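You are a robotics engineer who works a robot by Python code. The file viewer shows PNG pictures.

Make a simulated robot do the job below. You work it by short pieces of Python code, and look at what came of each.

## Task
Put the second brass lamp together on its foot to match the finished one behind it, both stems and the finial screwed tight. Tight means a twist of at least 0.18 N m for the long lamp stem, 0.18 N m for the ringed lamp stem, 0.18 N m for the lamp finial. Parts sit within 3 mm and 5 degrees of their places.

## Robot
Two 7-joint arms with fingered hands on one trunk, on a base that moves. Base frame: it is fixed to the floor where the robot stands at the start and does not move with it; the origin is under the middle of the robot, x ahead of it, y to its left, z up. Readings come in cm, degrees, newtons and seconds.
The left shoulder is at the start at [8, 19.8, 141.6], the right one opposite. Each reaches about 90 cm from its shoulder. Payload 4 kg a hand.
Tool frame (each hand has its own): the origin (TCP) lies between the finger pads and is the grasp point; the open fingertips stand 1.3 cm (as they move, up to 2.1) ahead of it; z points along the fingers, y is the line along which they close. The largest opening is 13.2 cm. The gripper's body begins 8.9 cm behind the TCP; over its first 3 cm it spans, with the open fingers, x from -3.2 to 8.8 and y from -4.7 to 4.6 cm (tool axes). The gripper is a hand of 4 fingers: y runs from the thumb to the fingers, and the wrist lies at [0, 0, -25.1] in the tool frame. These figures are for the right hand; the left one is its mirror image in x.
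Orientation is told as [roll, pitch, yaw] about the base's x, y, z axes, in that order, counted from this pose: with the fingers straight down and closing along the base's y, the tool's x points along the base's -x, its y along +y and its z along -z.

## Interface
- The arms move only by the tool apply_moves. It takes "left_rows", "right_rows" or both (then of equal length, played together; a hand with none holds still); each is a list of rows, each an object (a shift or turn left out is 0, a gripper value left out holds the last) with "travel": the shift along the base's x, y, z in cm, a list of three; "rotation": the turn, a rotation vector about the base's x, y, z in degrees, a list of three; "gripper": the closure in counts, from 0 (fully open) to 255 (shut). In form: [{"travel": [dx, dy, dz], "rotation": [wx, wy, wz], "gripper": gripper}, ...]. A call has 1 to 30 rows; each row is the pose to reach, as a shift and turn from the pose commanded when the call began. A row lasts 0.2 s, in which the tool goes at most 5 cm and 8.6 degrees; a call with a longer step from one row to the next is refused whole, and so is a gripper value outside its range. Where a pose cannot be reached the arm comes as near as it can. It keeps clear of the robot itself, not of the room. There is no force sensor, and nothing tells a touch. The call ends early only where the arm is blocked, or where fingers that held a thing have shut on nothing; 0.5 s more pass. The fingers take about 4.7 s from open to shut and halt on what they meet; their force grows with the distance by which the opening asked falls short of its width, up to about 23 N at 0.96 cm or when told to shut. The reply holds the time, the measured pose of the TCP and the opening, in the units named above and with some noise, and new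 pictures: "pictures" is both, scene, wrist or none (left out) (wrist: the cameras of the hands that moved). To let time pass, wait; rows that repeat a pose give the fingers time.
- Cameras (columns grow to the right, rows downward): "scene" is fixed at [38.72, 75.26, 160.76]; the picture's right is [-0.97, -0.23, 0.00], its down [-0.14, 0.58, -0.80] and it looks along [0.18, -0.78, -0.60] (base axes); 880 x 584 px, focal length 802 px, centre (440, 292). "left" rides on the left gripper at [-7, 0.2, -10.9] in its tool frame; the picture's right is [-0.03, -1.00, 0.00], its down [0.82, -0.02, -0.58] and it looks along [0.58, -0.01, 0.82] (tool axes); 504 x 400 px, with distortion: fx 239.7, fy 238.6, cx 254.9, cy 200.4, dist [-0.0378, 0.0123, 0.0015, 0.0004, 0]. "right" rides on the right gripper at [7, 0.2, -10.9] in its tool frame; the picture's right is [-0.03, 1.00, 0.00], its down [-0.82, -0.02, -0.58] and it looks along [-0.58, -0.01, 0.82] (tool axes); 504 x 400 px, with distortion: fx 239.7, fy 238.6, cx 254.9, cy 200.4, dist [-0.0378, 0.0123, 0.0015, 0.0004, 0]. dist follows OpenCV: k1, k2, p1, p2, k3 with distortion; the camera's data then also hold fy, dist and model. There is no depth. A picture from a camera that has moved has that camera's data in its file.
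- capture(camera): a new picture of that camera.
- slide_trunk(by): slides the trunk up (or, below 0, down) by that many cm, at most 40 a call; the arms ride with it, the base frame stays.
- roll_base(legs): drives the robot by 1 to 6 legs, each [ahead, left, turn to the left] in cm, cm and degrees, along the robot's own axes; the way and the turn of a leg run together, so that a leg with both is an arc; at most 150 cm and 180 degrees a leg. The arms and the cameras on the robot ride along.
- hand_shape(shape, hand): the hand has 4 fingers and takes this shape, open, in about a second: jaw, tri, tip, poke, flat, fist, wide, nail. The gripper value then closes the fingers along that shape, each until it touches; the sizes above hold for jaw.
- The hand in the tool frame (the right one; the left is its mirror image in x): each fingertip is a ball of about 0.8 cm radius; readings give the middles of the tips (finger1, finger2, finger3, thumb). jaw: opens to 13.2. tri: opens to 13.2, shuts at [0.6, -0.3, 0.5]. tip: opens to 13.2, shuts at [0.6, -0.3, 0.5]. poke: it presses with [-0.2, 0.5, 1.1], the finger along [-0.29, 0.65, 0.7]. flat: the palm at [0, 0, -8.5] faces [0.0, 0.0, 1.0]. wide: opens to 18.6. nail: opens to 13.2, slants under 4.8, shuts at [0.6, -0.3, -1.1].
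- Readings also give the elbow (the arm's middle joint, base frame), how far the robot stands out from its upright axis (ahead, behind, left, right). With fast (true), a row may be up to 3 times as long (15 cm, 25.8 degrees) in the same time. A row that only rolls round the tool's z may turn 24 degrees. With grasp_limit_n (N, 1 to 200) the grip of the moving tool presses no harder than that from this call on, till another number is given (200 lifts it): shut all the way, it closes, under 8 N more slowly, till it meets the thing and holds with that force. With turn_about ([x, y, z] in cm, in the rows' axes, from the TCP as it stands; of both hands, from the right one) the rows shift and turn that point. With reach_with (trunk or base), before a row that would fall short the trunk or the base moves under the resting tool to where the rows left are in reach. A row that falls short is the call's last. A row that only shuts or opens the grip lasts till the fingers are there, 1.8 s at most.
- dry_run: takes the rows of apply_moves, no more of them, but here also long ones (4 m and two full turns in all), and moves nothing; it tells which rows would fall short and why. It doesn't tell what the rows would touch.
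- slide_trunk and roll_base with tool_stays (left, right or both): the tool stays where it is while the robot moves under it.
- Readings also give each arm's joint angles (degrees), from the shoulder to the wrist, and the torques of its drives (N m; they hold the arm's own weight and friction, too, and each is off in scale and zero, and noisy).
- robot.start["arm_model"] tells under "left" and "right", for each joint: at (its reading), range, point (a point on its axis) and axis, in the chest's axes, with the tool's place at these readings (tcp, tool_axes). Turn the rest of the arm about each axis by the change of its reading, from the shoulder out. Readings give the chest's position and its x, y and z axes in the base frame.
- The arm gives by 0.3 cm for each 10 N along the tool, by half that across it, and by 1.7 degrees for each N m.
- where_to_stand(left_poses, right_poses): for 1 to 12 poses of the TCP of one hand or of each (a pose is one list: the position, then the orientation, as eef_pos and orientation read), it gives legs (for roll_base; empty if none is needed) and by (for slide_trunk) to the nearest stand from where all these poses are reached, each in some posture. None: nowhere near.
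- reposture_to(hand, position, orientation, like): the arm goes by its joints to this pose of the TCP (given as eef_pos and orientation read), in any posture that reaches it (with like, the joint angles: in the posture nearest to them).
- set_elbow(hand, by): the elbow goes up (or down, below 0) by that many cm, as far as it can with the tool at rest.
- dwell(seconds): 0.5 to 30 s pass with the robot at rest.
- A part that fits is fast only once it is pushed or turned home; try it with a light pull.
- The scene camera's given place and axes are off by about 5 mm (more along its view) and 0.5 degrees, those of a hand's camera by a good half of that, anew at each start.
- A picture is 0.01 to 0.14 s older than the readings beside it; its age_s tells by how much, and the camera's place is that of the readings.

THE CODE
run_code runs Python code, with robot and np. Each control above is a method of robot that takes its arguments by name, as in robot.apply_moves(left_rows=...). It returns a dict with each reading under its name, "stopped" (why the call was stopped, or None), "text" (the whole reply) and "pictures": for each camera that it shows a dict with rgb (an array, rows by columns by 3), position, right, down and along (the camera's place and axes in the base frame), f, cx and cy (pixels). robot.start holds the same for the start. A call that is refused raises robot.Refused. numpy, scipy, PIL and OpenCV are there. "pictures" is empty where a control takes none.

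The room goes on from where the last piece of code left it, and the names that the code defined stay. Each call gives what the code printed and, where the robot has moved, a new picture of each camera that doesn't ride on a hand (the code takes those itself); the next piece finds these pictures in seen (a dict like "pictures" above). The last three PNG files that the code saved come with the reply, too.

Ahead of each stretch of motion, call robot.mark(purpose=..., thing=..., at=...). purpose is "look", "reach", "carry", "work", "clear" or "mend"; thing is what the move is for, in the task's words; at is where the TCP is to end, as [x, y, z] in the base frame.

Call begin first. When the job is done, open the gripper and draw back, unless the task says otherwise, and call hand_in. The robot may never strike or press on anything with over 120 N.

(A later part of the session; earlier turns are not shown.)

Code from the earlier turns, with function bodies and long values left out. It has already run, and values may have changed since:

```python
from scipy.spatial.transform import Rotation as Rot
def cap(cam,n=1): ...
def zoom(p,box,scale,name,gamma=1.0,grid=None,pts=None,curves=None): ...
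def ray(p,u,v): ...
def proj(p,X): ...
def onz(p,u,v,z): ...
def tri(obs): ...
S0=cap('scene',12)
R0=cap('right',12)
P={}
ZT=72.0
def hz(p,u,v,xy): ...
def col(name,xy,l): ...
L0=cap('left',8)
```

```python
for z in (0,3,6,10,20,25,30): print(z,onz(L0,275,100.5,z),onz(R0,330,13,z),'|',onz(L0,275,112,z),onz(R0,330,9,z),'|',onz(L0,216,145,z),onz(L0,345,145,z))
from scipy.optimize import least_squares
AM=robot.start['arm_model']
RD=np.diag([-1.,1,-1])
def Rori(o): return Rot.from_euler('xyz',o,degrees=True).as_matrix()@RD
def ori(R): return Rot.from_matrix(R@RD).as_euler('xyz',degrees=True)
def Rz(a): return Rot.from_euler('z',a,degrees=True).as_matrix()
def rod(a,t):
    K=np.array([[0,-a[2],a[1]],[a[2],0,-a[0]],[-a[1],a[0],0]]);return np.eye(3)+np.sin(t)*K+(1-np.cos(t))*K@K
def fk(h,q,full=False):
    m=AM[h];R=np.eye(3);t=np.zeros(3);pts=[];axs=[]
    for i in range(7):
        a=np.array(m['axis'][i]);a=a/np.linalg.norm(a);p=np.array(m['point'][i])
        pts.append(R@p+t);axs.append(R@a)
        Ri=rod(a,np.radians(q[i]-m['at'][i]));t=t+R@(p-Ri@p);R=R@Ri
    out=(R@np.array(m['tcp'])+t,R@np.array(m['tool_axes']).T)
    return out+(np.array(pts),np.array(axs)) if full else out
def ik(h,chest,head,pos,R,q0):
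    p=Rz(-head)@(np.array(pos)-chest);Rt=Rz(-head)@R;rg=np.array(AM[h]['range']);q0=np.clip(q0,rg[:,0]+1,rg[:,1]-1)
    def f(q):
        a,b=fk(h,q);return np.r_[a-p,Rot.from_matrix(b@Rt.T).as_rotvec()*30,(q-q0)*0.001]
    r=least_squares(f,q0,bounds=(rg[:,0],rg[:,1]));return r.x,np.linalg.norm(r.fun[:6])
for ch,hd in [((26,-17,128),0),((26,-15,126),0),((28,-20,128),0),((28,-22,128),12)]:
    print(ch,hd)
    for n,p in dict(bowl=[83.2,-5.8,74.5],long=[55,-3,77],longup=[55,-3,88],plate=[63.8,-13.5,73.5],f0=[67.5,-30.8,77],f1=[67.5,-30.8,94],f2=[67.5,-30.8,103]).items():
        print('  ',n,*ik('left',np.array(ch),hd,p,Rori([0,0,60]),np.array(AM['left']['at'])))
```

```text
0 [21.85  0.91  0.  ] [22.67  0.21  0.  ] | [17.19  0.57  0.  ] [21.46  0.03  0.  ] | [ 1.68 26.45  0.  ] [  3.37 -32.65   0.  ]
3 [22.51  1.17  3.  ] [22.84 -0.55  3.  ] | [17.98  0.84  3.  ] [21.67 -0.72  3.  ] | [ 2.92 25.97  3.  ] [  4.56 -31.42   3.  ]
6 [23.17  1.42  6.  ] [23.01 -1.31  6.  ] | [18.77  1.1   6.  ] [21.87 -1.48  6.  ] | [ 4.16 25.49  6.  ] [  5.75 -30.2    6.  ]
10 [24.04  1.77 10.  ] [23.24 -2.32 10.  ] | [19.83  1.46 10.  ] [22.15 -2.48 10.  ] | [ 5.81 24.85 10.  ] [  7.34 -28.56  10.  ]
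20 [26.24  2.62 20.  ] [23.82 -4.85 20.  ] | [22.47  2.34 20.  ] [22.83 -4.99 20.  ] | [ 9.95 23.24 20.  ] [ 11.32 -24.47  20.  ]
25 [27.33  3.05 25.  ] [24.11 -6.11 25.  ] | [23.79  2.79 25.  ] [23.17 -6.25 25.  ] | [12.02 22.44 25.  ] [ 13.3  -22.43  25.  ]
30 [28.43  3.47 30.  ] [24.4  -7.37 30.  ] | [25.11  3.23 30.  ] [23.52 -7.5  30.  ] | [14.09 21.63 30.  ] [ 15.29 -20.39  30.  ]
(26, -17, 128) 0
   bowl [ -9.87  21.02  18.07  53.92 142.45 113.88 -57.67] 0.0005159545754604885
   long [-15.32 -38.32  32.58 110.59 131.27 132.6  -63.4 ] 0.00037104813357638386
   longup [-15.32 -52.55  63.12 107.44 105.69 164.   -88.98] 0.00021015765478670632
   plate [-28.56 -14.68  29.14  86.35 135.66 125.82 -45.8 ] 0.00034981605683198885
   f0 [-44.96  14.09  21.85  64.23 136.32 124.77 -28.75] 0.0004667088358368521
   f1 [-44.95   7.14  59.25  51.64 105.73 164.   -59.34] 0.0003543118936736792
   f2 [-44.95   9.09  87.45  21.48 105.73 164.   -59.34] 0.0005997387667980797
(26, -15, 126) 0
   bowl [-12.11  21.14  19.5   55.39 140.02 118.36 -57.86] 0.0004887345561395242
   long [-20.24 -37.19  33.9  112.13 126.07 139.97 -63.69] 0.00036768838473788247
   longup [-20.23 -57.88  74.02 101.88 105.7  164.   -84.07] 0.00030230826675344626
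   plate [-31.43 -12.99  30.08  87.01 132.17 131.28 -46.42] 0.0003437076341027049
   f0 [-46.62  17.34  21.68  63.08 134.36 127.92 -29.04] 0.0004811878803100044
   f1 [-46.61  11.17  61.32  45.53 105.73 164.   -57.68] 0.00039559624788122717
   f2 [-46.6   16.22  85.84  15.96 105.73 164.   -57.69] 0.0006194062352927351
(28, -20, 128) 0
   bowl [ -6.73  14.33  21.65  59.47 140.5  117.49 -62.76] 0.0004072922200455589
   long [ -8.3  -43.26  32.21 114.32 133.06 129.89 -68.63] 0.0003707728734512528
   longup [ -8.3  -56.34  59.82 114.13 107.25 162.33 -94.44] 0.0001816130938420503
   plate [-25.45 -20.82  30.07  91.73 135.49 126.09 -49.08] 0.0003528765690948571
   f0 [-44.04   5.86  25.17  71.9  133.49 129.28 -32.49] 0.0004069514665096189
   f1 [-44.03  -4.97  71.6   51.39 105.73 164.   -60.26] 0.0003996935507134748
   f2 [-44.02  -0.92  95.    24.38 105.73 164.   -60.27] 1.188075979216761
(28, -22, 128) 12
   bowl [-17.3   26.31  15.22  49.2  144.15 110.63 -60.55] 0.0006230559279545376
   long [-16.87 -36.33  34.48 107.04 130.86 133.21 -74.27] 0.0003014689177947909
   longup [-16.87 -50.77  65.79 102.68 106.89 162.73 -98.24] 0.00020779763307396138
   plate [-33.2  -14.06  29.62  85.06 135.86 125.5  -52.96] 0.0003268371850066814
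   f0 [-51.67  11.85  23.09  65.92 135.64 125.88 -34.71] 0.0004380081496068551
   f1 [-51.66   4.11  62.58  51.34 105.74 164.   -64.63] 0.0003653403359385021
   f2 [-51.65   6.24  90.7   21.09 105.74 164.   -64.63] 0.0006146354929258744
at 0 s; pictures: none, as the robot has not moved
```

```python
ps=[robot.capture(camera='left')['pictures']['left'] for i in range(12)]
print(np.std([p['position'] for p in ps],0)*10,'mm',np.degrees(np.std([p['along'] for p in ps],0)),np.degrees(np.std([p['right'] for p in ps],0)))
def Rside(head,pitch):
    c,s=np.cos(np.radians(pitch)),np.sin(np.radians(pitch))
    z=np.array([c,0,-s]);x=np.array([s,0,c]);y=np.cross(z,x)
    return Rz(head)@np.stack([x,y,z],1)
RR=Rside(12.4,20);print(ori(RR))
ch=np.array([24,-19,134.6])
for q0 in ([17,-30,30,70,-20,45,0],[17,-30,30,70,160,-45,170],[17,-30,30,70,-160,-45,170]):
    print(*ik('right',ch,0,[67.5,-30.8,74.8],RR,np.array(q0)))
    q1,e=ik('right',ch,0,[55,-33.5,80],RR,np.array(q0));print(q1,e)
q1,e=ik('right',ch,0,[55,-33.5,80],RR,np.array([17,-30,30,70,-20,45,0]))
qa=np.array(AM['right']['at'])
for t in np.linspace(0,1,9):
    p,R,pts,_=fk('right',qa+(q1-qa)*t,True);print(p+[0,0,141.6],pts[5]+[0,0,141.6],pts[3]+[0,0,141.6])
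for n,p in dict(bowl=[83.2,-5.8,74.5],long=[55,-3,77],longup=[55,-3,88],plate=[63.8,-13.5,73.5],f0=[67.5,-30.8,77],f1=[67.5,-30.8,94],f2=[67.5,-30.8,103],f3=[67.5,-30.8,107]).items():
    print('  ',n,*ik('left',ch,0,p,Rori([0,0,100]),np.array(AM['left']['at'])))
zoom(S0,(490,290,670,520),5,'a.png',0.7,10,pts=proj(S0,np.array([[37.68+x,9.59,92.96+z] for x in (-6,-4,0,7,9) for z in (0,8.9,10.9,15)])))
```

```text
[0. 0. 0.] mm [0. 0. 0.] [0. 0. 0.]
[  -0.    70.  -167.6]
[-12.78 -39.44  31.41  61.3   -3.62  19.3   84.1 ] 0.0012368615014380173
[-45.9  -65.11  34.66  79.69  53.49  40.8   33.05] 0.06205953257807336
[ 28.56  -6.93 -12.09 132.34 164.   127.48 172.  ] 30.391910979992165
[107.   -35.44 -12.09 111.49 164.   156.66  74.41] 7.706092743716003
[-12.74 -35.23  21.51  68.97  -3.07  17.    84.71] 0.006482002322425991
[ 30.38 -54.88  13.68  93.87 -89.68  47.71 133.21] 0.11427180173315564
[ 35.94 -28.26 101.45] [ 35.9  -28.25 126.59] [  8.33 -19.85 115.95]
[ 32.79 -31.69  97.65] [ 35.63 -24.15 121.47] [  5.93 -19.4  115.19]
[ 31.38 -35.06  96.33] [ 34.   -20.27 116.49] [  3.33 -19.62 114.7 ]
[ 32.17 -37.11  96.68] [ 31.11 -17.02 111.76] [  0.71 -20.55 114.51]
[ 34.67 -36.62  97.56] [ 27.17 -14.74 107.4 ] [ -1.75 -22.2  114.62]
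[ 37.47 -33.05  97.71] [ 22.48 -13.72 103.51] [ -3.86 -24.53 115.05]
[ 38.71 -26.93  96.16] [ 17.43 -14.16 100.2 ] [ -5.45 -27.46 115.8 ]
[ 36.79 -19.94  92.49] [ 12.45 -16.15  97.54] [ -6.36 -30.85 116.87]
[ 31.04 -14.54  87.  ] [  7.97 -19.64  95.61] [ -6.5  -34.54 118.24]
   bowl [ -7.31  34.38   4.4   38.29 152.58  92.08 -10.1 ] 0.001269179353449648
   long [ -9.3  -32.55  26.36 100.56 141.38 115.89 -19.32] 0.000521700974994876
   longup [ -9.3  -32.59  31.47 115.87 115.4  153.27 -45.3 ] 0.00045981776370397696
   plate [-24.11  -9.27  21.93  76.88 145.01 108.92  -0.89] 0.0005073835093182531
   f0 [-41.56  17.89  14.44  56.38 145.6  107.76  17.13] 0.0006834564294446677
   f1 [-41.55  18.11  22.44  76.85 108.03 161.54 -20.44] 0.0005486483804180746
   f2 [-41.54   6.35  68.2   43.47 105.73 164.   -22.75] 0.00046141697854576317
   f3 [-41.54   7.15  80.7   30.17 105.73 164.   -22.75] 0.0005624576682090235
at 0 s; pictures: a.png
```

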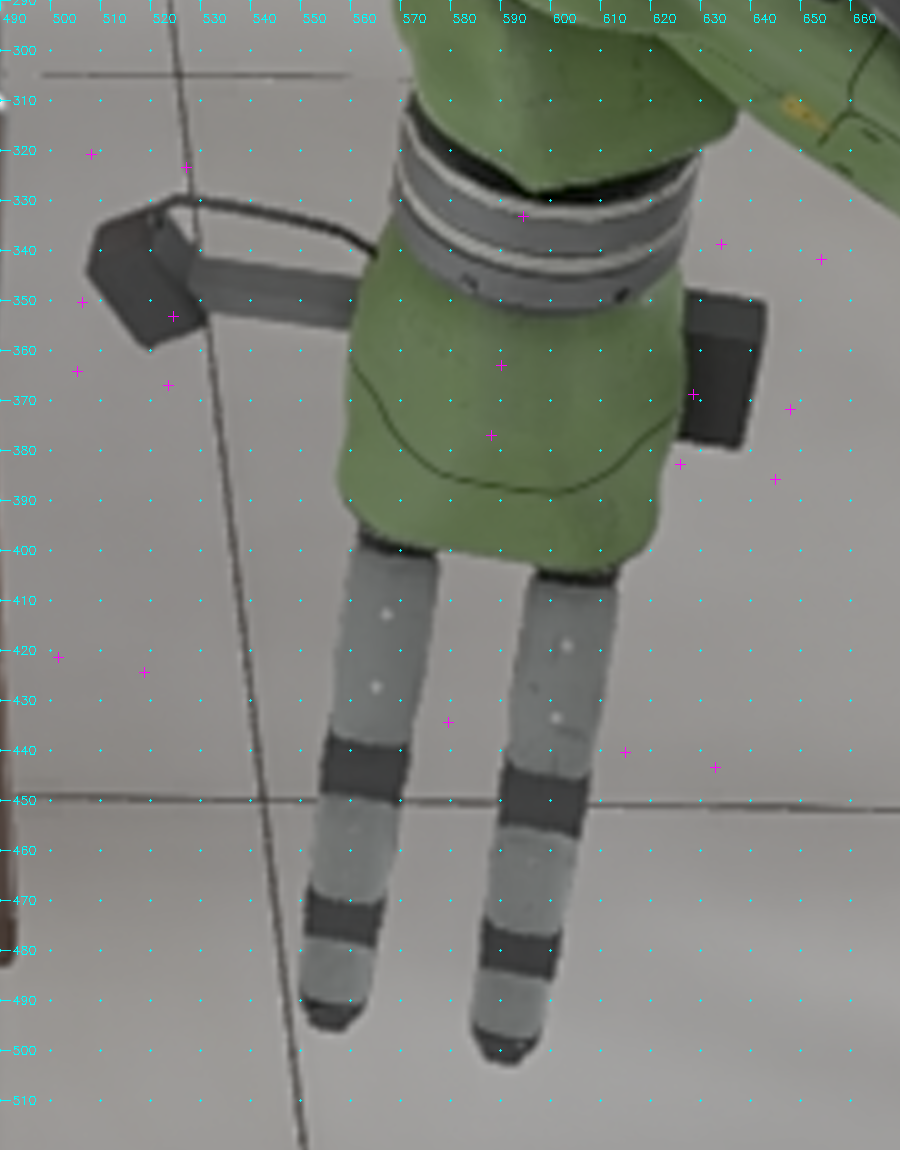

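```python
robot.mark(purpose='reach',thing='lamp drip plate',at=[58.9,-18.5,86])
r=robot.roll_base(legs=[[22.2,-15.3,-15]]);print(r['text'])
L1=cap('left',6);R1=cap('right',6)
if not r['stopped']:
    r=robot.slide_trunk(by=-7);print(r['text'])
L2=cap('left',6);R2=cap('right',6)
zoom(L2,(0,0,504,400),2,'a.png',0.8);zoom(R2,(0,0,504,400),2,'b.png',0.8)
```

```text
time_s: 2.5
left_eef_pos: [59.26, -18.74, 92.94]
left_orientation: [0.1, 0.2, -15.1]
left_gripper_width: 13.19
left_shape: jaw
left_fingertips: [[-1.87, 7.45, 0.47], [1.81, 7.39, 0.59], [1.86, -7.41, 0.43], [-1.75, -7.36, 0.45]]
left_joint angles: [-18.9, -27.3, 46.3, 89.5, 126.6, 139.2, -124.5]
left_joint torques: [-0.52, 4.75, 10.26, 6.29, -0.09, 0.08, -0.01]
left_elbow: [34.12, -2.06, 112.05]
right_eef_pos: [47.95, -55.04, 101.24]
right_orientation: [0.1, 0.3, -14.9]
right_gripper_width: 13.17
right_shape: jaw
right_fingertips: [[1.85, 7.38, 0.6], [-1.84, 7.42, 0.44], [-1.76, -7.35, 0.45], [1.77, -7.43, 0.49]]
right_joint angles: [17.0, -40.5, 69.9, 87.5, 109.8, 159.6, 2.8]
right_joint torques: [1.63, 3.33, 9.83, 7.29, -0.07, -0.04, -0.29]
right_elbow: [23.02, -39.49, 115.82]
trunk travel left (down, up): [-82.5, 1.5]
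robot x, y, heading: [20.33, -18.11, -14.8]
stands out: [47.3, 27.5, 29.0, 36.7]
chest position: [20.51, -18.41, 141.61]
chest axes: [[0.9657, -0.2596, -0.0025], [0.2596, 0.9657, 0.0014], [0.002, -0.002, 1.0]]
time_s: 3.9
left_eef_pos: [59.11, -18.73, 86.03]
left_orientation: [0.0, 0.1, -15.1]
left_gripper_width: 13.19
left_shape: jaw
left_fingertips: [[-1.87, 7.45, 0.47], [1.81, 7.39, 0.59], [1.86, -7.41, 0.43], [-1.75, -7.36, 0.45]]
left_joint angles: [-18.9, -26.7, 45.1, 90.2, 126.4, 139.5, -124.7]
left_joint torques: [0.35, 5.59, 10.03, 6.21, 0.05, -0.07, -0.06]
left_elbow: [34.21, -1.96, 104.55]
right_eef_pos: [47.88, -54.82, 94.31]
right_orientation: [0.0, 0.2, -14.9]
right_gripper_width: 13.17
right_shape: jaw
right_fingertips: [[1.85, 7.38, 0.6], [-1.84, 7.42, 0.44], [-1.76, -7.35, 0.45], [1.77, -7.43, 0.49]]
right_joint angles: [16.9, -40.0, 69.0, 88.0, 109.7, 159.7, 2.7]
right_joint torques: [1.19, 4.22, 9.42, 7.23, -0.02, -0.17, -0.21]
right_elbow: [23.11, -39.58, 108.89]
trunk travel left (down, up): [-75.5, 8.5]
robot x, y, heading: [20.32, -18.1, -14.8]
stands out: [47.1, 27.5, 29.1, 36.6]
chest position: [20.36, -18.22, 134.68]
chest axes: [[0.9657, -0.2595, -0.0011], [0.2595, 0.9657, 0.0004], [0.0009, -0.0006, 1.0]]
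at 4 s; pictures: scene, a.png, b.png
```

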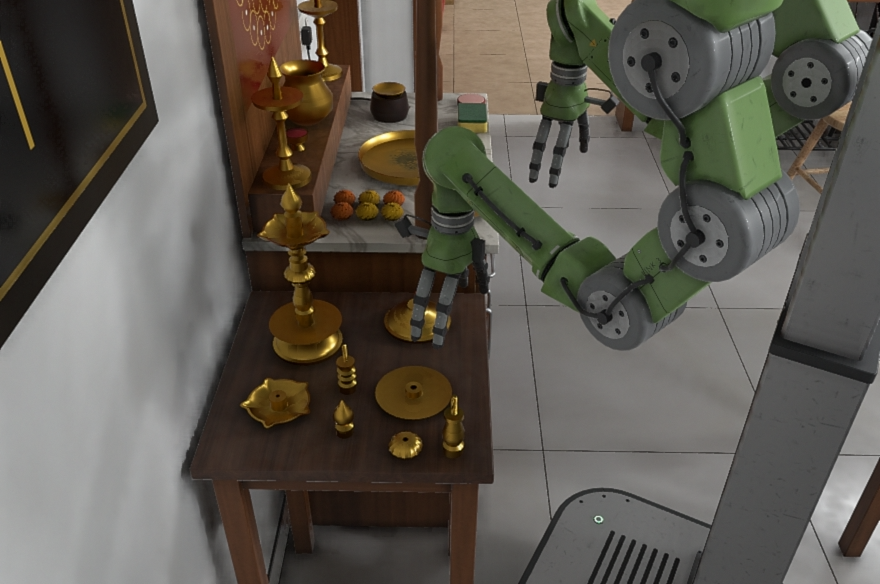

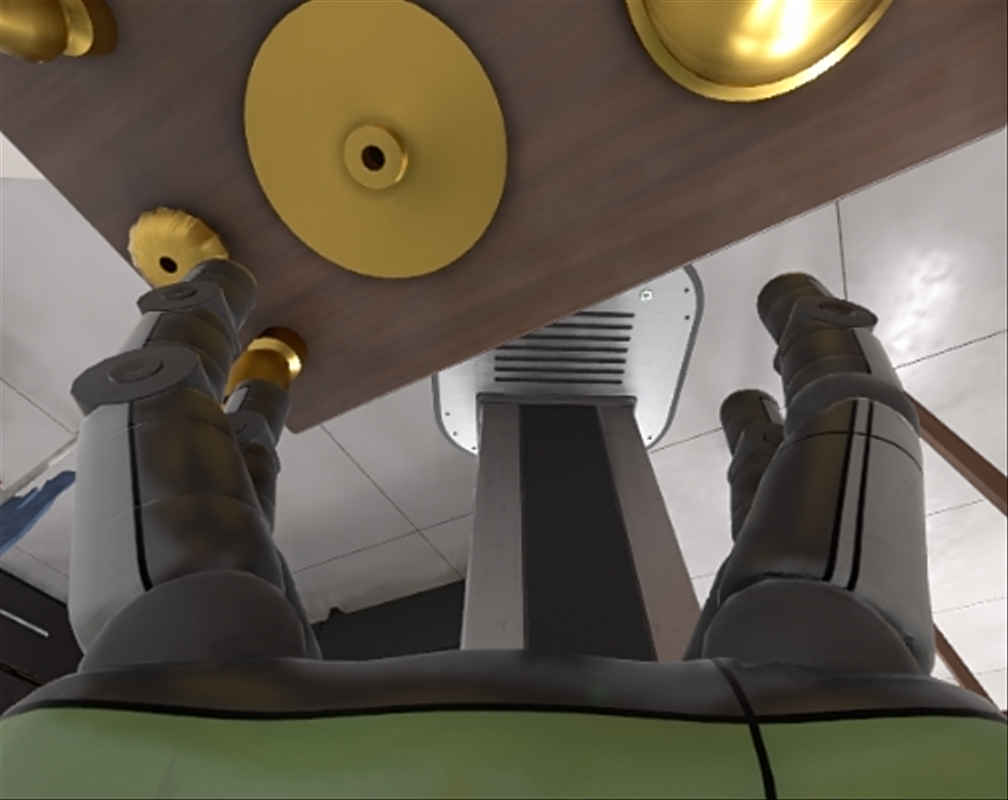

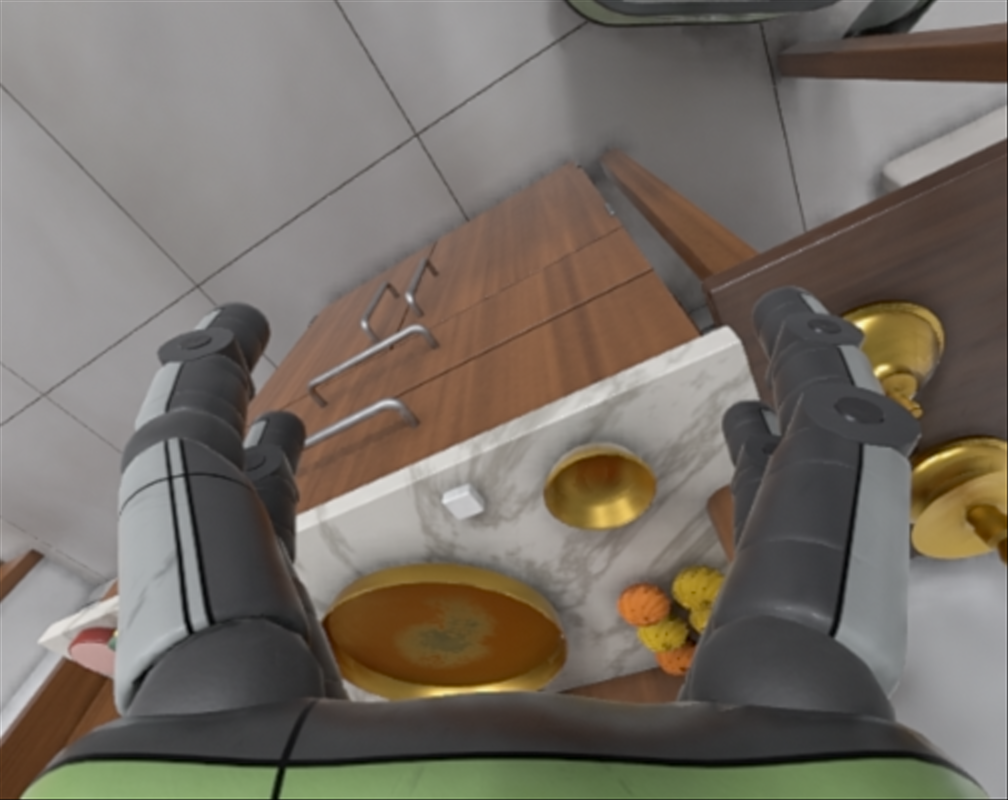

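```python
from scipy.spatial.transform import Slerp
from scipy.interpolate import PchipInterpolator
CMD={'left':[np.array([59.1,-18.7,86.02]),Rori([0,0,-15.05])],'right':[np.array([47.85,-54.8,94.3]),Rori([0,0,-15.0])]}
LOG=[]
def G(w): return int(round(np.clip(255*(1-w/13.2),0,255)))
def mkrows(h,poses):
    p0,R0_=CMD[h];rows=[]
    for p,R,g in poses:
        d={'travel':[float(x) for x in np.array(p)-p0],'rotation':[float(x) for x in Rot.from_matrix(R@R0_.T).as_rotvec(degrees=True)]}
        if g is not None: d['gripper']=int(g)
        rows.append(d)
    return rows
def show(r,hs):
    if r['stopped']: print('STOPPED',r['stopped'])
    for h in hs:
        print(h,'t',r['time_s'],'pos',r[h+'_eef_pos'],'cmd',CMD[h][0],'ori',r[h+'_orientation'],'cmd',ori(CMD[h][1]),'w',r[h+'_gripper_width'],'chest',r['chest position'][2])
        print('   q',r[h+'_joint angles'],'tau',r[h+'_joint torques']);print('   tips',r[h+'_fingertips'])
def go(left=None,right=None,dry=False,quiet=False,**kw):
    a={};hs=[]
    for h,ps in (('left',left),('right',right)):
        if ps: a[h+'_rows']=mkrows(h,ps);hs.append(h)
    if dry: print(robot.dry_run(**a)['text']);return
    r=robot.apply_moves(**a,**kw)
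    for h,ps in (('left',left),('right',right)):
        if ps: CMD[h]=[np.array(ps[-1][0],float),ps[-1][1]]
    LOG.append((r,{h:[CMD[h][0].copy(),CMD[h][1].copy()] for h in CMD}))
    if not quiet or r['stopped']: show(r,hs)
    if r['stopped']: print(r['text']); raise RuntimeError('stopped')
    return r
ch=np.array([20.36,-18.22,134.68]);HD=-15.05
RR=Rside(-10,22)
FOOT=np.array([67.5,-30.8])
pg=np.r_[FOOT,74.8]-14*RR[:,2]
qa=np.array(r['right_joint angles'])
qg,e=ik('right',ch,HD,np.r_[FOOT,74.8],RR,np.array([-40,-30,30,70,70,55,20]));print(qg,e)
q1,e=ik('right',ch,HD,pg,RR,np.array([-40,-40,40,85,70,75,20]));print(q1,e,pg)
for t in np.linspace(0,1,9):
    p,R,pts,_=fk('right',qa+(q1-qa)*t,True);W=lambda x:Rz(HD)@x+ch;print(W(p),W(pts[5]),W(pts[3]),W(p+R@[0,8,1]),W(p+R@[0,-8,1]))
```

```text
[-45.14 -18.32  25.58  52.79  76.21  42.63   9.94] 7.929185499110212e-05
[-74.04 -41.75  36.45  71.39  82.88  74.07  -4.17] 0.00015854748710752279 [ 54.72 -28.55  80.04]
[ 47.76 -54.84  94.43] [ 47.72 -54.81 119.57] [ 23.27 -39.57 108.9 ] [ 49.83 -47.11  93.43] [ 45.7  -62.57  93.44]
[ 47.29 -53.9   90.95] [ 50.25 -49.59 115.55] [ 22.34 -39.11 108.13] [ 46.83 -46.19  88.64] [ 47.5  -61.95  91.32]
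[ 47.58 -53.29  88.47] [ 51.27 -43.91 111.5 ] [ 21.22 -39.04 107.44] [ 44.48 -46.62  85.16] [ 50.38 -60.7   89.95]
[ 48.9  -52.42  86.8 ] [ 50.73 -38.25 107.49] [ 20.04 -39.41 106.83] [ 43.52 -47.83  82.92] [ 54.13 -58.13  89.03]
[ 51.12 -50.59  85.67] [ 48.69 -33.09 103.55] [ 18.94 -40.24 106.3 ] [ 44.31 -48.9   81.69] [ 58.12 -53.67  88.22]
[ 53.69 -47.25  84.75] [ 45.39 -28.85  99.74] [ 18.08 -41.52 105.87] [ 46.65 -48.85  81.15] [ 61.38 -47.1   87.15]
[ 55.75 -42.18  83.69] [ 41.16 -25.88  96.09] [ 17.58 -43.17 105.53] [ 49.84 -46.89  80.9 ] [ 62.83 -38.76  85.5 ]
[ 56.35 -35.67  82.2 ] [ 36.45 -24.41  92.65] [ 17.57 -45.09 105.27] [ 52.76 -42.69  80.53] [ 61.53 -29.54  83.04]
[ 54.72 -28.55  80.04] [ 31.76 -24.5   89.46] [ 18.13 -47.15 105.12] [ 54.24 -36.59  79.67] [ 57.02 -20.83  79.67]
at 4 s; pictures: none, as the robot has not moved
```

```python
TU=np.array([0.977,0.215,0]);TV=np.array([-0.215,0.977,0])
def hand_spheres(h,p,R,w=13.2):
    s=1 if h=='right' else -1;S=[]
    yt=w/2+0.8
    for x in (-1.8,1.8):
        for sg in (-1,1):
            for y,z,rr in [(yt,0.5,0.85),(yt+0.15*(7.4-yt),-1.5,1.05),(0.45*yt+3.2,-4.3,1.2),(0.2*yt+3.6,-6.5,1.2),(3.5,-8.9,1.3)]: S.append([x,sg*y,z,rr])
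    for y in(-1.5,1.5): S.append([0,y,-11.5,3.6])
    S+=[[0,0,-15,3.8],[0,0,-19,4],[0,0,-25,5.5],[s*7.5,0,-11.6,2.0],[-s*4.3,1,-11.7,1.8],[-s*4.3,-1,-11.7,1.8]]
    S=np.array(S);return np.array(p)+S[:,:3]@R.T,S[:,3]
CYL={'foot':(67.5,-30.8,5.9,72,72.7),'dome':(67.5,-30.8,3.5,72,75.3),'stud':(67.5,-30.8,1,72,79),'pillar':(69,-44,2.1,82,150),'ref':(84.5,-21.65,5.6,72,103),'long':(55.08,-3.17,1.55,72,83.1),'ring':(74.25,-12.3,1.55,72,81.1),'fin':(71.75,-3.23,1.55,72,78.8),'knop':(61.95,-2.02,2.5,72,74.2),'bowl':(83.25,-5.8,5.6,72,74.5)}
def boxd(X,c,su,sv,z):
    d=X-np.r_[c,0];u=d@TU;v=d@TV
    q=np.stack([np.maximum(-u,u-su),np.maximum(min(0,sv)-v,v-max(0,sv)),X[:,2]-z],1)
    return np.linalg.norm(np.maximum(q,0),axis=1)+np.minimum(q.max(1),0)
def clear(h,p,R,w=13.2,skip=()):
    X,rr=hand_spheres(h,p,R,w);o={}
    o['table']=(boxd(X,[57.85,-42.2],43,43,72)-rr).min();o['counter']=(boxd(X,[55.5,-43.1],45,-70,82.2)-rr).min()
    for k,(x,y,r_,z0,z1) in CYL.items():
        if k in skip: continue
        q=np.stack([np.hypot(X[:,0]-x,X[:,1]-y)-r_,np.maximum(z0-X[:,2],X[:,2]-z1)],1)
        o[k]=(np.linalg.norm(np.maximum(q,0),axis=1)+np.minimum(q.max(1),0)-rr).min()
    k=min(o,key=o.get);return k,round(o[k],1)
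def hh(l,r_,wl=13.2,wr=13.2):
    A,a=hand_spheres('left',l[0],l[1],wl);B,b=hand_spheres('right',r_[0],r_[1],wr)
    return round((np.linalg.norm(A[:,None]-B[None],axis=2)-a[:,None]-b[None]).min(),1)
def ease(n,a=0.2):
    t=(np.arange(n)+0.5)/n;v=np.minimum(1,np.minimum(t,1-t)/a+0.15);s=np.cumsum(v);return s/s[-1]
pg=np.r_[FOOT,74.8]-12*RR[:,2]
q1,e=ik('right',ch,HD,pg,RR,np.array([-60,-40,40,70,80,70,0]));print(q1,pg)
N=26;ss=ease(N,0.15)
pp=PchipInterpolator([0,0.4,0.75,1],[CMD['right'][0],[50,-47,92],[54,-36,87],pg])
RP=[(pp(s),Rot.from_matrix(Rz(HD)@fk('right',qa+(q1-qa)*s)[1]).as_matrix(),0) for s in ss];RP[-1]=(pg,RR,0)
lp=PchipInterpolator([0,0.5,1],[CMD['left'][0],[62.5,-15,85.5],[63.8,-13.5,80]])
LP=[(lp(s),Rori([0,0,-15.05+115*s]),G(13.2-8.4*min(1,s*1.4))) for s in ss]
for l_,r_ in list(zip(LP,RP))[1::2]: print(clear('left',*l_[:2],13.2*(1-l_[2]/255)),clear('right',*r_[:2]),hh(l_,r_,13.2*(1-l_[2]/255)))
go(LP,RP,dry=True)
```

```text
[-68.54 -40.52  38.14  67.08  82.55  67.71  -1.7 ] [ 56.54 -28.87  79.3 ]
('long', np.float64(6.7)) ('counter', np.float64(11.4)) 21.7
('long', np.float64(6.4)) ('counter', np.float64(10.7)) 21.2
('long', np.float64(6.4)) ('pillar', np.float64(8.9)) 17.9
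('long', np.float64(6.6)) ('pillar', np.float64(9.6)) 13.2
('long', np.float64(7.0)) ('counter', np.float64(10.0)) 9.3
('long', np.float64(7.1)) ('pillar', np.float64(8.7)) 7.2
('ring', np.float64(6.9)) ('pillar', np.float64(7.2)) 7.5
('ring', np.float64(6.1)) ('pillar', np.float64(7.6)) 10.1
('ring', np.float64(5.6)) ('counter', np.float64(8.0)) 10.6
('ring', np.float64(5.0)) ('counter', np.float64(6.2)) 9.4
('ring', np.float64(4.5)) ('counter', np.float64(4.4)) 7.4
('ring', np.float64(4.4)) ('counter', np.float64(4.9)) 5.0
('ring', np.float64(4.2)) ('table', np.float64(4.6)) 4.1
right hand would fall short: row 3, 4, 5, 6, 7, 8, 9, 10, 11, 12, 13, 14, 15, 16, 17, 18, 19, 20, 21, 22, 23, 24, 25, 26 (row 3: the arm would meet the robot's body; short by 0.5 cm and 5.0 degrees; another posture of the arm reaches the last pose; with reach_with the robot looks for a place from which the rows are in reach)
left fingertips at the last pose, as now bent (base frame): [[56.2, -12.9, 79.6], [56.8, -16.4, 79.6], [71.4, -13.9, 79.6], [70.8, -10.3, 79.6]]
right fingertips at the last pose, as now bent (base frame): [[56.3, -36.4, 80.9], [55.0, -36.2, 77.5], [57.5, -21.6, 77.6], [58.9, -21.8, 80.9]]
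at 4 s; pictures: scene
```

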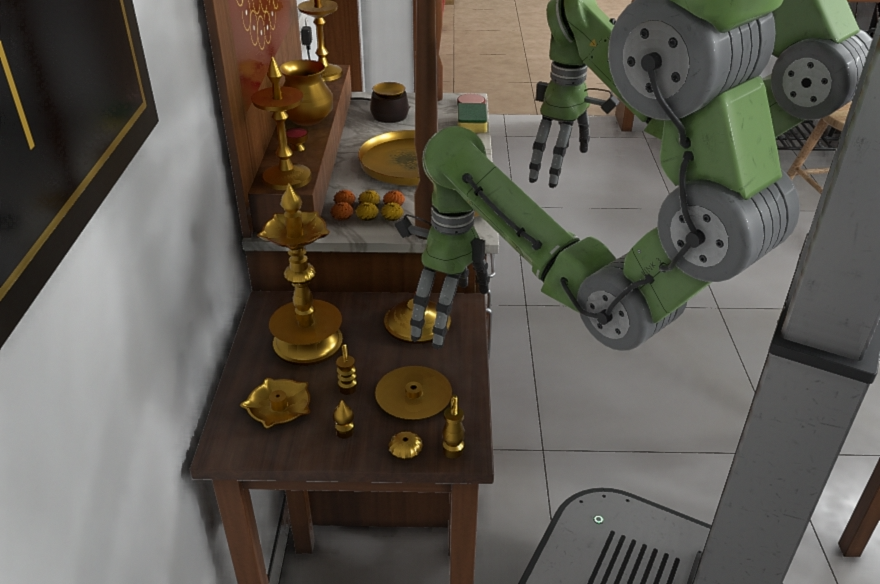

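```python
def rpath(way,ts):
    pp=PchipInterpolator(ts,way)
    RP=[(pp(s),Rot.from_matrix(Rz(HD)@fk('right',qa+(q1-qa)*s)[1]).as_matrix(),0) for s in ss];RP[-1]=(pg,RR,0);return RP
go(None,RP,dry=True)
q=qa
for p,R,_ in RP[:6]:
    q,e=ik('right',ch,HD,p,R,q);print(q)
RPj=[(Rz(HD)@fk('right',qa+(q1-qa)*s)[0]+ch,R,0) for s,(p,R,_) in zip(ss,RP)]
go(None,RPj,dry=True)
RP2=rpath([CMD['right'][0],[49,-53,89],[51,-46,87],[54,-36,85.5],pg],[0,0.25,0.5,0.78,1])
go(None,RP2,dry=True)
for l_,r_ in list(zip(LP,RP2))[1::2]: print(clear('right',*r_[:2]),hh(l_,r_,13.2*(1-l_[2]/255)))
```

```text
right hand would fall short: row 4, 5, 6, 7, 8, 9, 10, 11, 12, 13, 14, 15, 16, 25 (row 4: the arm would meet the robot's body; short by 0.9 cm and 9.0 degrees; another posture of the arm reaches the last pose; with reach_with the robot looks for a place from which the rows are in reach)
right fingertips at the last pose, as now bent (base frame): [[56.3, -36.4, 80.9], [55.0, -36.2, 77.5], [57.5, -21.6, 77.6], [58.9, -21.8, 80.9]]
[ 15.43 -40.06  69.31  87.31 108.75 159.28   2.47]
[ 12.87 -40.79  70.76  85.88 106.67 158.79   1.46]
[  9.01 -41.72  72.44  84.01 103.77 157.91   0.17]
[  4.   -42.67  73.91  82.   100.39 156.59  -1.17]
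[ -1.11 -43.42  74.76  80.3   97.29 155.08  -2.25]
[ -6.3  -44.    75.11  78.84  94.47 153.42  -3.12]
right hand would fall short: row 25 (row 25: the arm would meet the other arm; short by 1.2 cm and 258.0 degrees; another posture of the arm reaches the last pose; with reach_with the robot looks for a place from which the rows are in reach)
right fingertips at the last pose, as now bent (base frame): [[56.3, -36.4, 80.9], [55.0, -36.2, 77.5], [57.5, -21.6, 77.6], [58.9, -21.8, 80.9]]
right hand would fall short: row 25 (row 25: the arm would meet the other arm; short by 0.9 cm and 264.0 degrees; another posture of the arm reaches the last pose; with reach_with the robot looks for a place from which the rows are in reach)
right fingertips at the last pose, as now bent (base frame): [[56.3, -36.4, 80.9], [55.0, -36.2, 77.5], [57.5, -21.6, 77.6], [58.9, -21.8, 80.9]]
('counter', np.float64(10.7)) 21.9
('counter', np.float64(8.8)) 22.0
('counter', np.float64(7.9)) 19.3
('counter', np.float64(8.1)) 15.4
('counter', np.float64(6.9)) 11.6
('counter', np.float64(6.1)) 9.2
('counter', np.float64(5.4)) 8.6
('counter', np.float64(5.1)) 10.0
('counter', np.float64(7.8)) 11.9
('counter', np.float64(5.9)) 10.4
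('counter', np.float64(4.2)) 7.9
('counter', np.float64(4.8)) 5.1
('table', np.float64(4.6)) 4.1
at 4 s; pictures: scene
```

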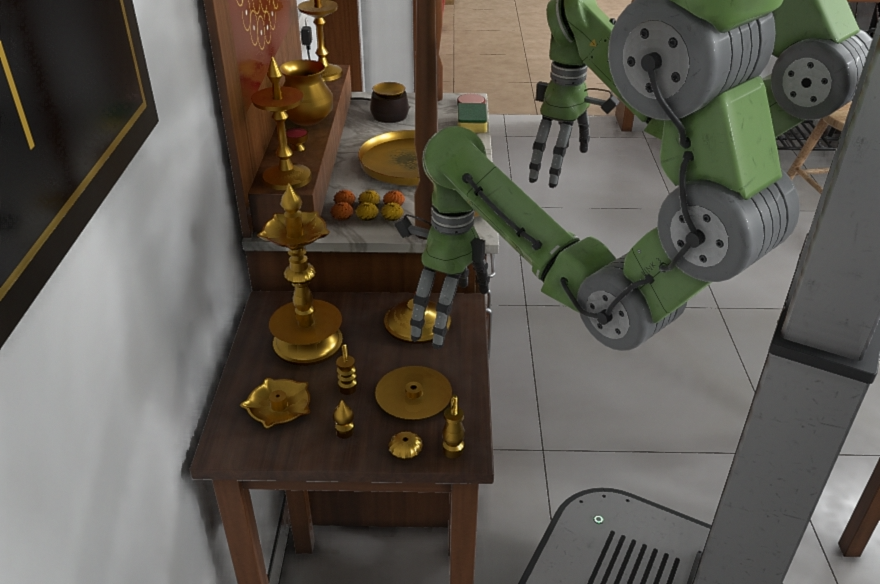

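```python
go(LP,RP2,dry=True)
print([round(np.degrees(Rot.from_matrix(a[1]@b[1].T).magnitude()),1) for a,b in zip(RP2[1:],RP2)])
```

```text
right hand would fall short: row 25, 26 (row 25: the arm would meet the other arm; short by 0.8 cm and 240.0 degrees; another posture of the arm reaches the last pose; with reach_with the robot looks for a place from which the rows are in reach)
left fingertips at the last pose, as now bent (base frame): [[56.2, -12.9, 79.6], [56.8, -16.4, 79.6], [71.4, -13.9, 79.6], [70.8, -10.3, 79.6]]
right fingertips at the last pose, as now bent (base frame): [[56.3, -36.4, 80.9], [55.0, -36.2, 77.5], [57.5, -21.6, 77.6], [58.9, -21.8, 80.9]]
[np.float64(3.7), np.float64(5.6), np.float64(7.2), np.float64(7.3), np.float64(7.4), np.float64(7.5), np.float64(7.6), np.float64(7.7), np.float64(7.8), np.float64(7.9), np.float64(8.0), np.float64(8.1), np.float64(8.2), np.float64(8.2), np.float64(8.3), np.float64(8.4), np.float64(8.4), np.float64(8.5), np.float64(8.6), np.float64(8.6), np.float64(8.7), np.float64(8.7), np.float64(6.9), np.float64(4.7), np.float64(2.4)]
at 4 s; pictures: scene
```

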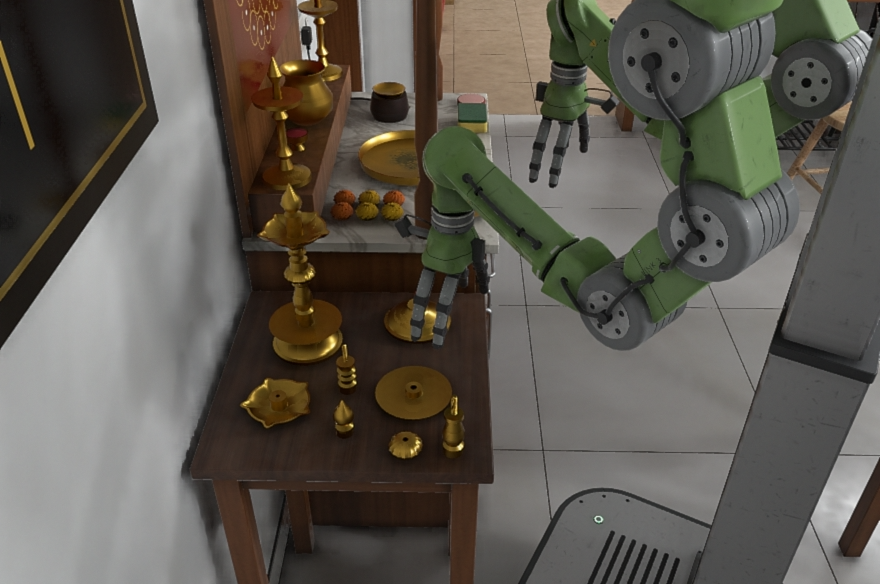

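```python
print([hh(CMD['left'],x) for x in RP2[-5:]],[hh(l_,x) for l_,x in zip(LP[-5:],RP2[-5:])])
robot.mark(purpose='reach',thing='lamp drip plate (left hand) and lamp foot (right hand)',at=[63.8,-13.5,80])
r=go(LP[:14],RP2[:14])
L3=cap('left',6);R3=cap('right',6)
zoom(L3,(0,0,504,400),2,'a.png',0.8);zoom(R3,(0,0,504,400),2,'b.png',0.8);zoom(L1,(0,0,504,400),2,'c.png',0.8)
go(LP[14:],RP2[14:],dry=True)
print([hh(CMD['left'],x,r['left_gripper_width']) for x in RP2[-5:]],[hh(l_,x,r['left_gripper_width']) for l_,x in zip(LP[-5:],RP2[-5:])])
```

```text
[np.float64(-2.0), np.float64(-0.7), np.float64(0.8), np.float64(2.0), np.float64(2.6)] [np.float64(7.4), np.float64(5.7), np.float64(4.3), np.float64(3.4), np.float64(2.8)]
left t 7.6 pos [62.65, -14.86, 85.31] cmd [ 62.66 -14.82  85.37] ori [0.1, 0.3, 47.1] cmd [ 0.    0.   47.41] w 6.73 chest 134.72
   q [-9.6, -19.2, 35.1, 93.6, 125.3, 141.4, -73.2] tau [-0.11, 5.93, 9.81, 6.24, -0.05, -0.04, -0.09]
   tips [[-1.84, 4.1, 0.57], [1.82, 4.18, 0.48], [1.76, -4.17, 0.54], [-1.84, -4.1, 0.55]]
right t 7.6 pos [51.41, -44.69, 86.75] cmd [ 51.41 -44.59  86.76] ori [-33.4, 39.3, 56.8] cmd [-33.25  39.34  57.1 ] w 13.17 chest 134.72
   q [-44.0, -39.0, 53.1, 76.6, 85.1, 128.6, -2.2] tau [1.38, 2.5, 8.29, 7.1, -0.89, -0.49, -0.24]
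   tips [[1.85, 7.38, 0.6], [-1.84, 7.42, 0.44], [-1.76, -7.35, 0.45], [1.77, -7.43, 0.49]]
every row is in reach
left fingertips at the last pose, as now bent (base frame): [[59.4, -12.3, 79.6], [60.0, -15.9, 79.6], [68.2, -14.4, 79.6], [67.5, -10.9, 79.6]]
right fingertips at the last pose, as now bent (base frame): [[56.3, -36.4, 80.9], [55.0, -36.2, 77.5], [57.5, -21.6, 77.6], [58.9, -21.8, 80.9]]
[np.float64(7.3), np.float64(6.0), np.float64(5.5), np.float64(5.6), np.float64(5.8)] [np.float64(7.8), np.float64(6.2), np.float64(5.0), np.float64(4.2), np.float64(3.8)]
at 8 s; pictures: scene, a.png, b.png, c.png
```

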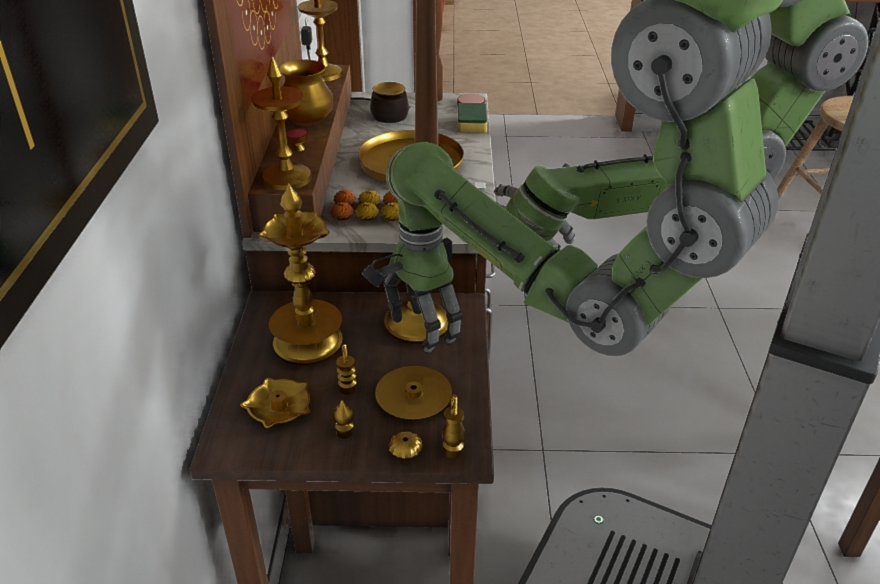

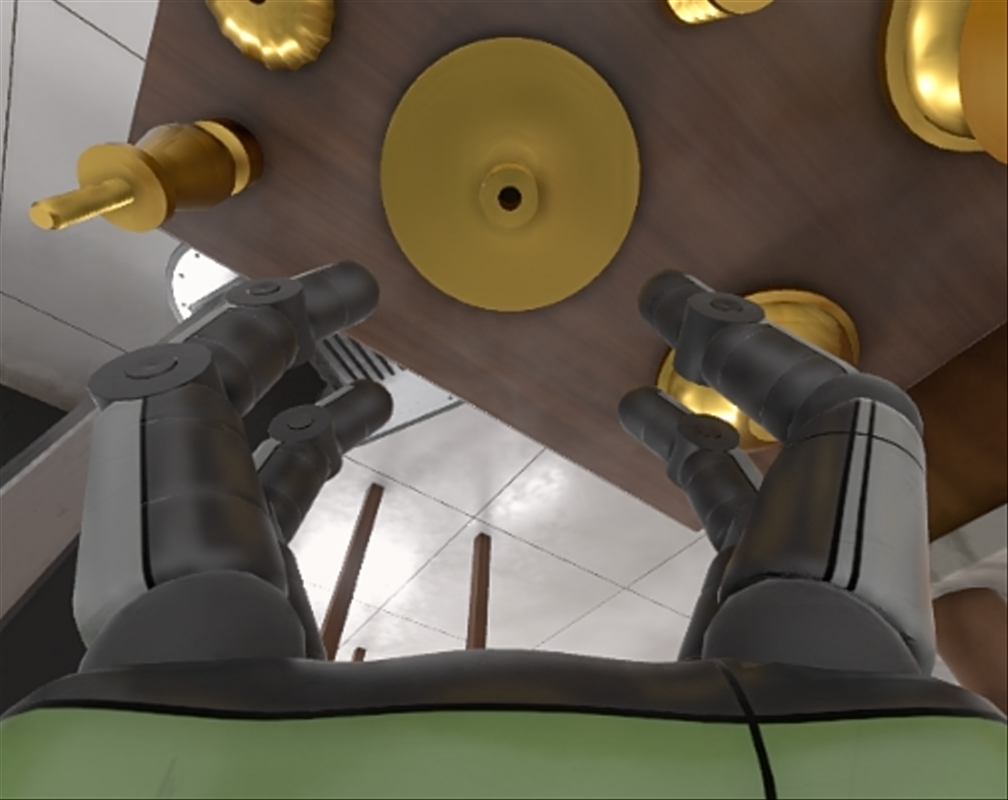

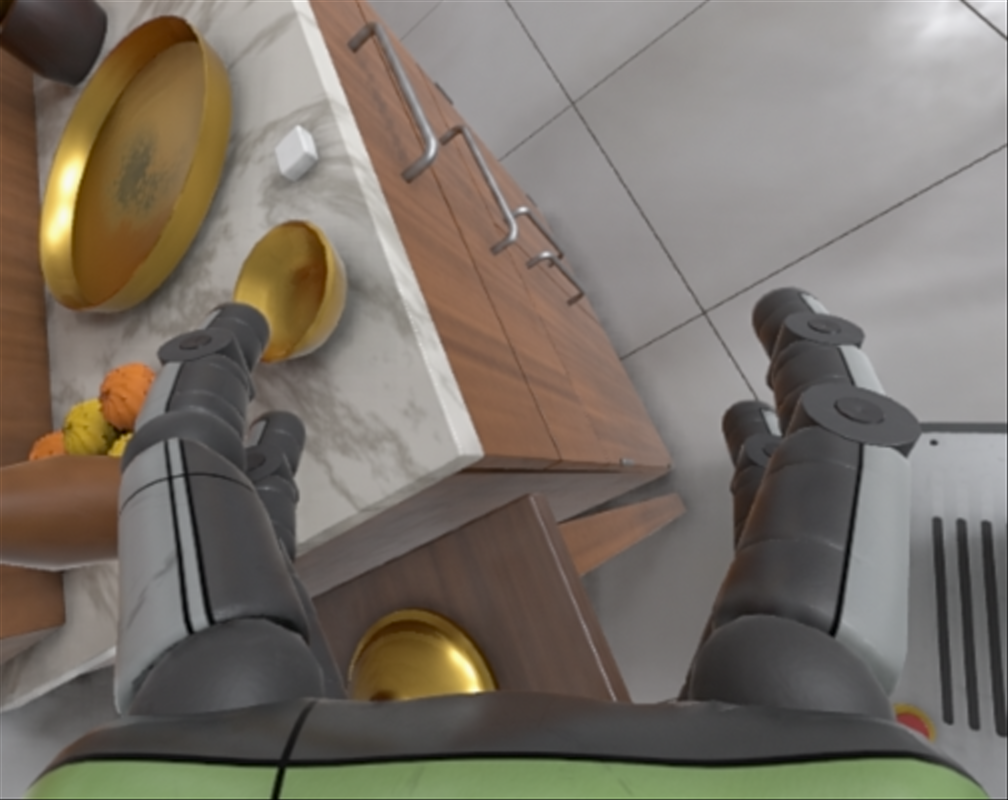

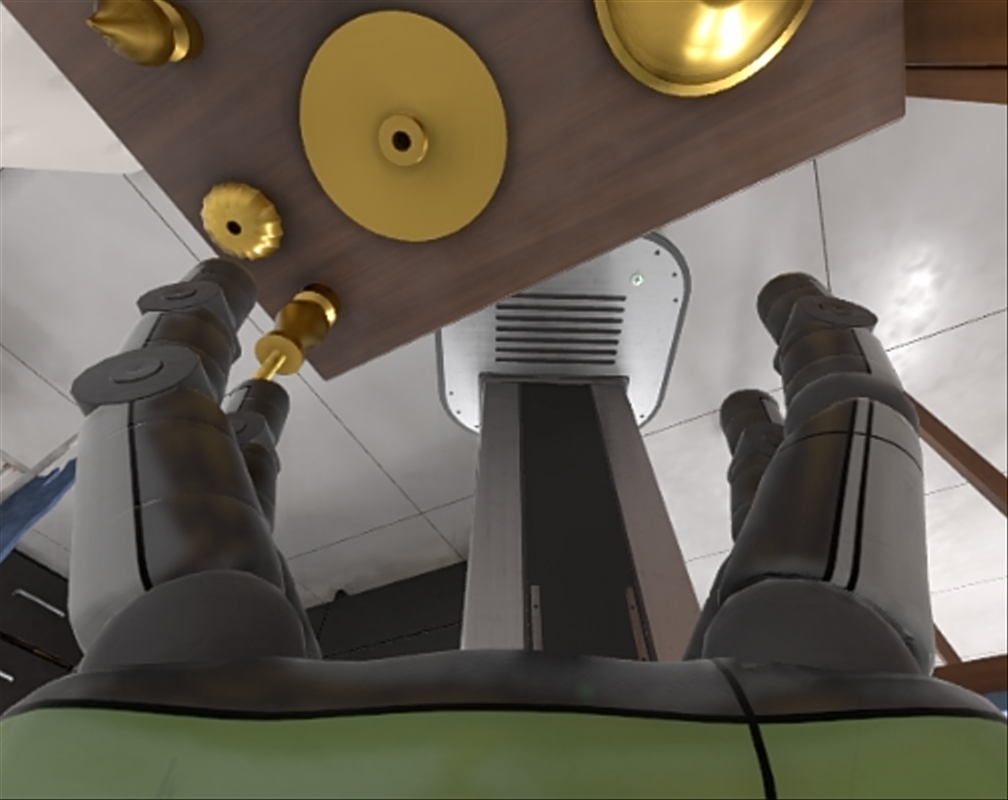

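```python
pp=PchipInterpolator([0,0.25,0.5,0.78,1],[[47.85,-54.8,94.3],[49,-53,89],[51,-46,87],[54,-36,85.5],pg])
s2=ss[13]+(1-ss[13])*ease(14,0.2)
RP3=[(pp(s),Rot.from_matrix(Rz(HD)@fk('right',qa+(q1-qa)*s)[1]).as_matrix(),None) for s in s2];RP3[-1]=(pg,RR,None)
LP3=[(lp(s),Rori([0,0,-15.05+115*s]),G(4.8)) for s in s2]
r=go(LP3,RP3)
L4=cap('left',8);R4=cap('right',8)
zoom(L4,(0,0,504,400),2,'a.png',0.8);zoom(R4,(0,0,504,400),2,'b.png',0.8)
```

```text
left t 11.0 pos [63.76, -13.43, 80.08] cmd [ 63.8 -13.5  80. ] ori [0.1, 0.2, 100.2] cmd [ 0.    0.   99.95] w 4.74 chest 134.72
   q [-6.6, -11.7, 19.5, 94.9, 134.0, 128.7, -14.3] tau [0.11, 6.61, 8.8, 6.2, 0.02, -0.09, -0.01]
   tips [[-1.85, 3.15, 0.55], [1.86, 3.27, 0.54], [1.8, -3.17, 0.43], [-1.81, -3.14, 0.5]]
right t 11.0 pos [56.45, -28.62, 79.22] cmd [ 56.54 -28.87  79.3 ] ori [0.1, 68.1, 170.0] cmd [  0.  68. 170.] w 13.17 chest 134.72
   q [-69.1, -39.5, 36.2, 68.2, 82.3, 68.7, -2.0] tau [1.52, -0.3, 6.19, 7.01, -0.85, -0.19, -0.21]
   tips [[1.85, 7.38, 0.6], [-1.84, 7.42, 0.44], [-1.76, -7.35, 0.45], [1.77, -7.43, 0.49]]
at 11 s; pictures: scene, a.png, b.png
```

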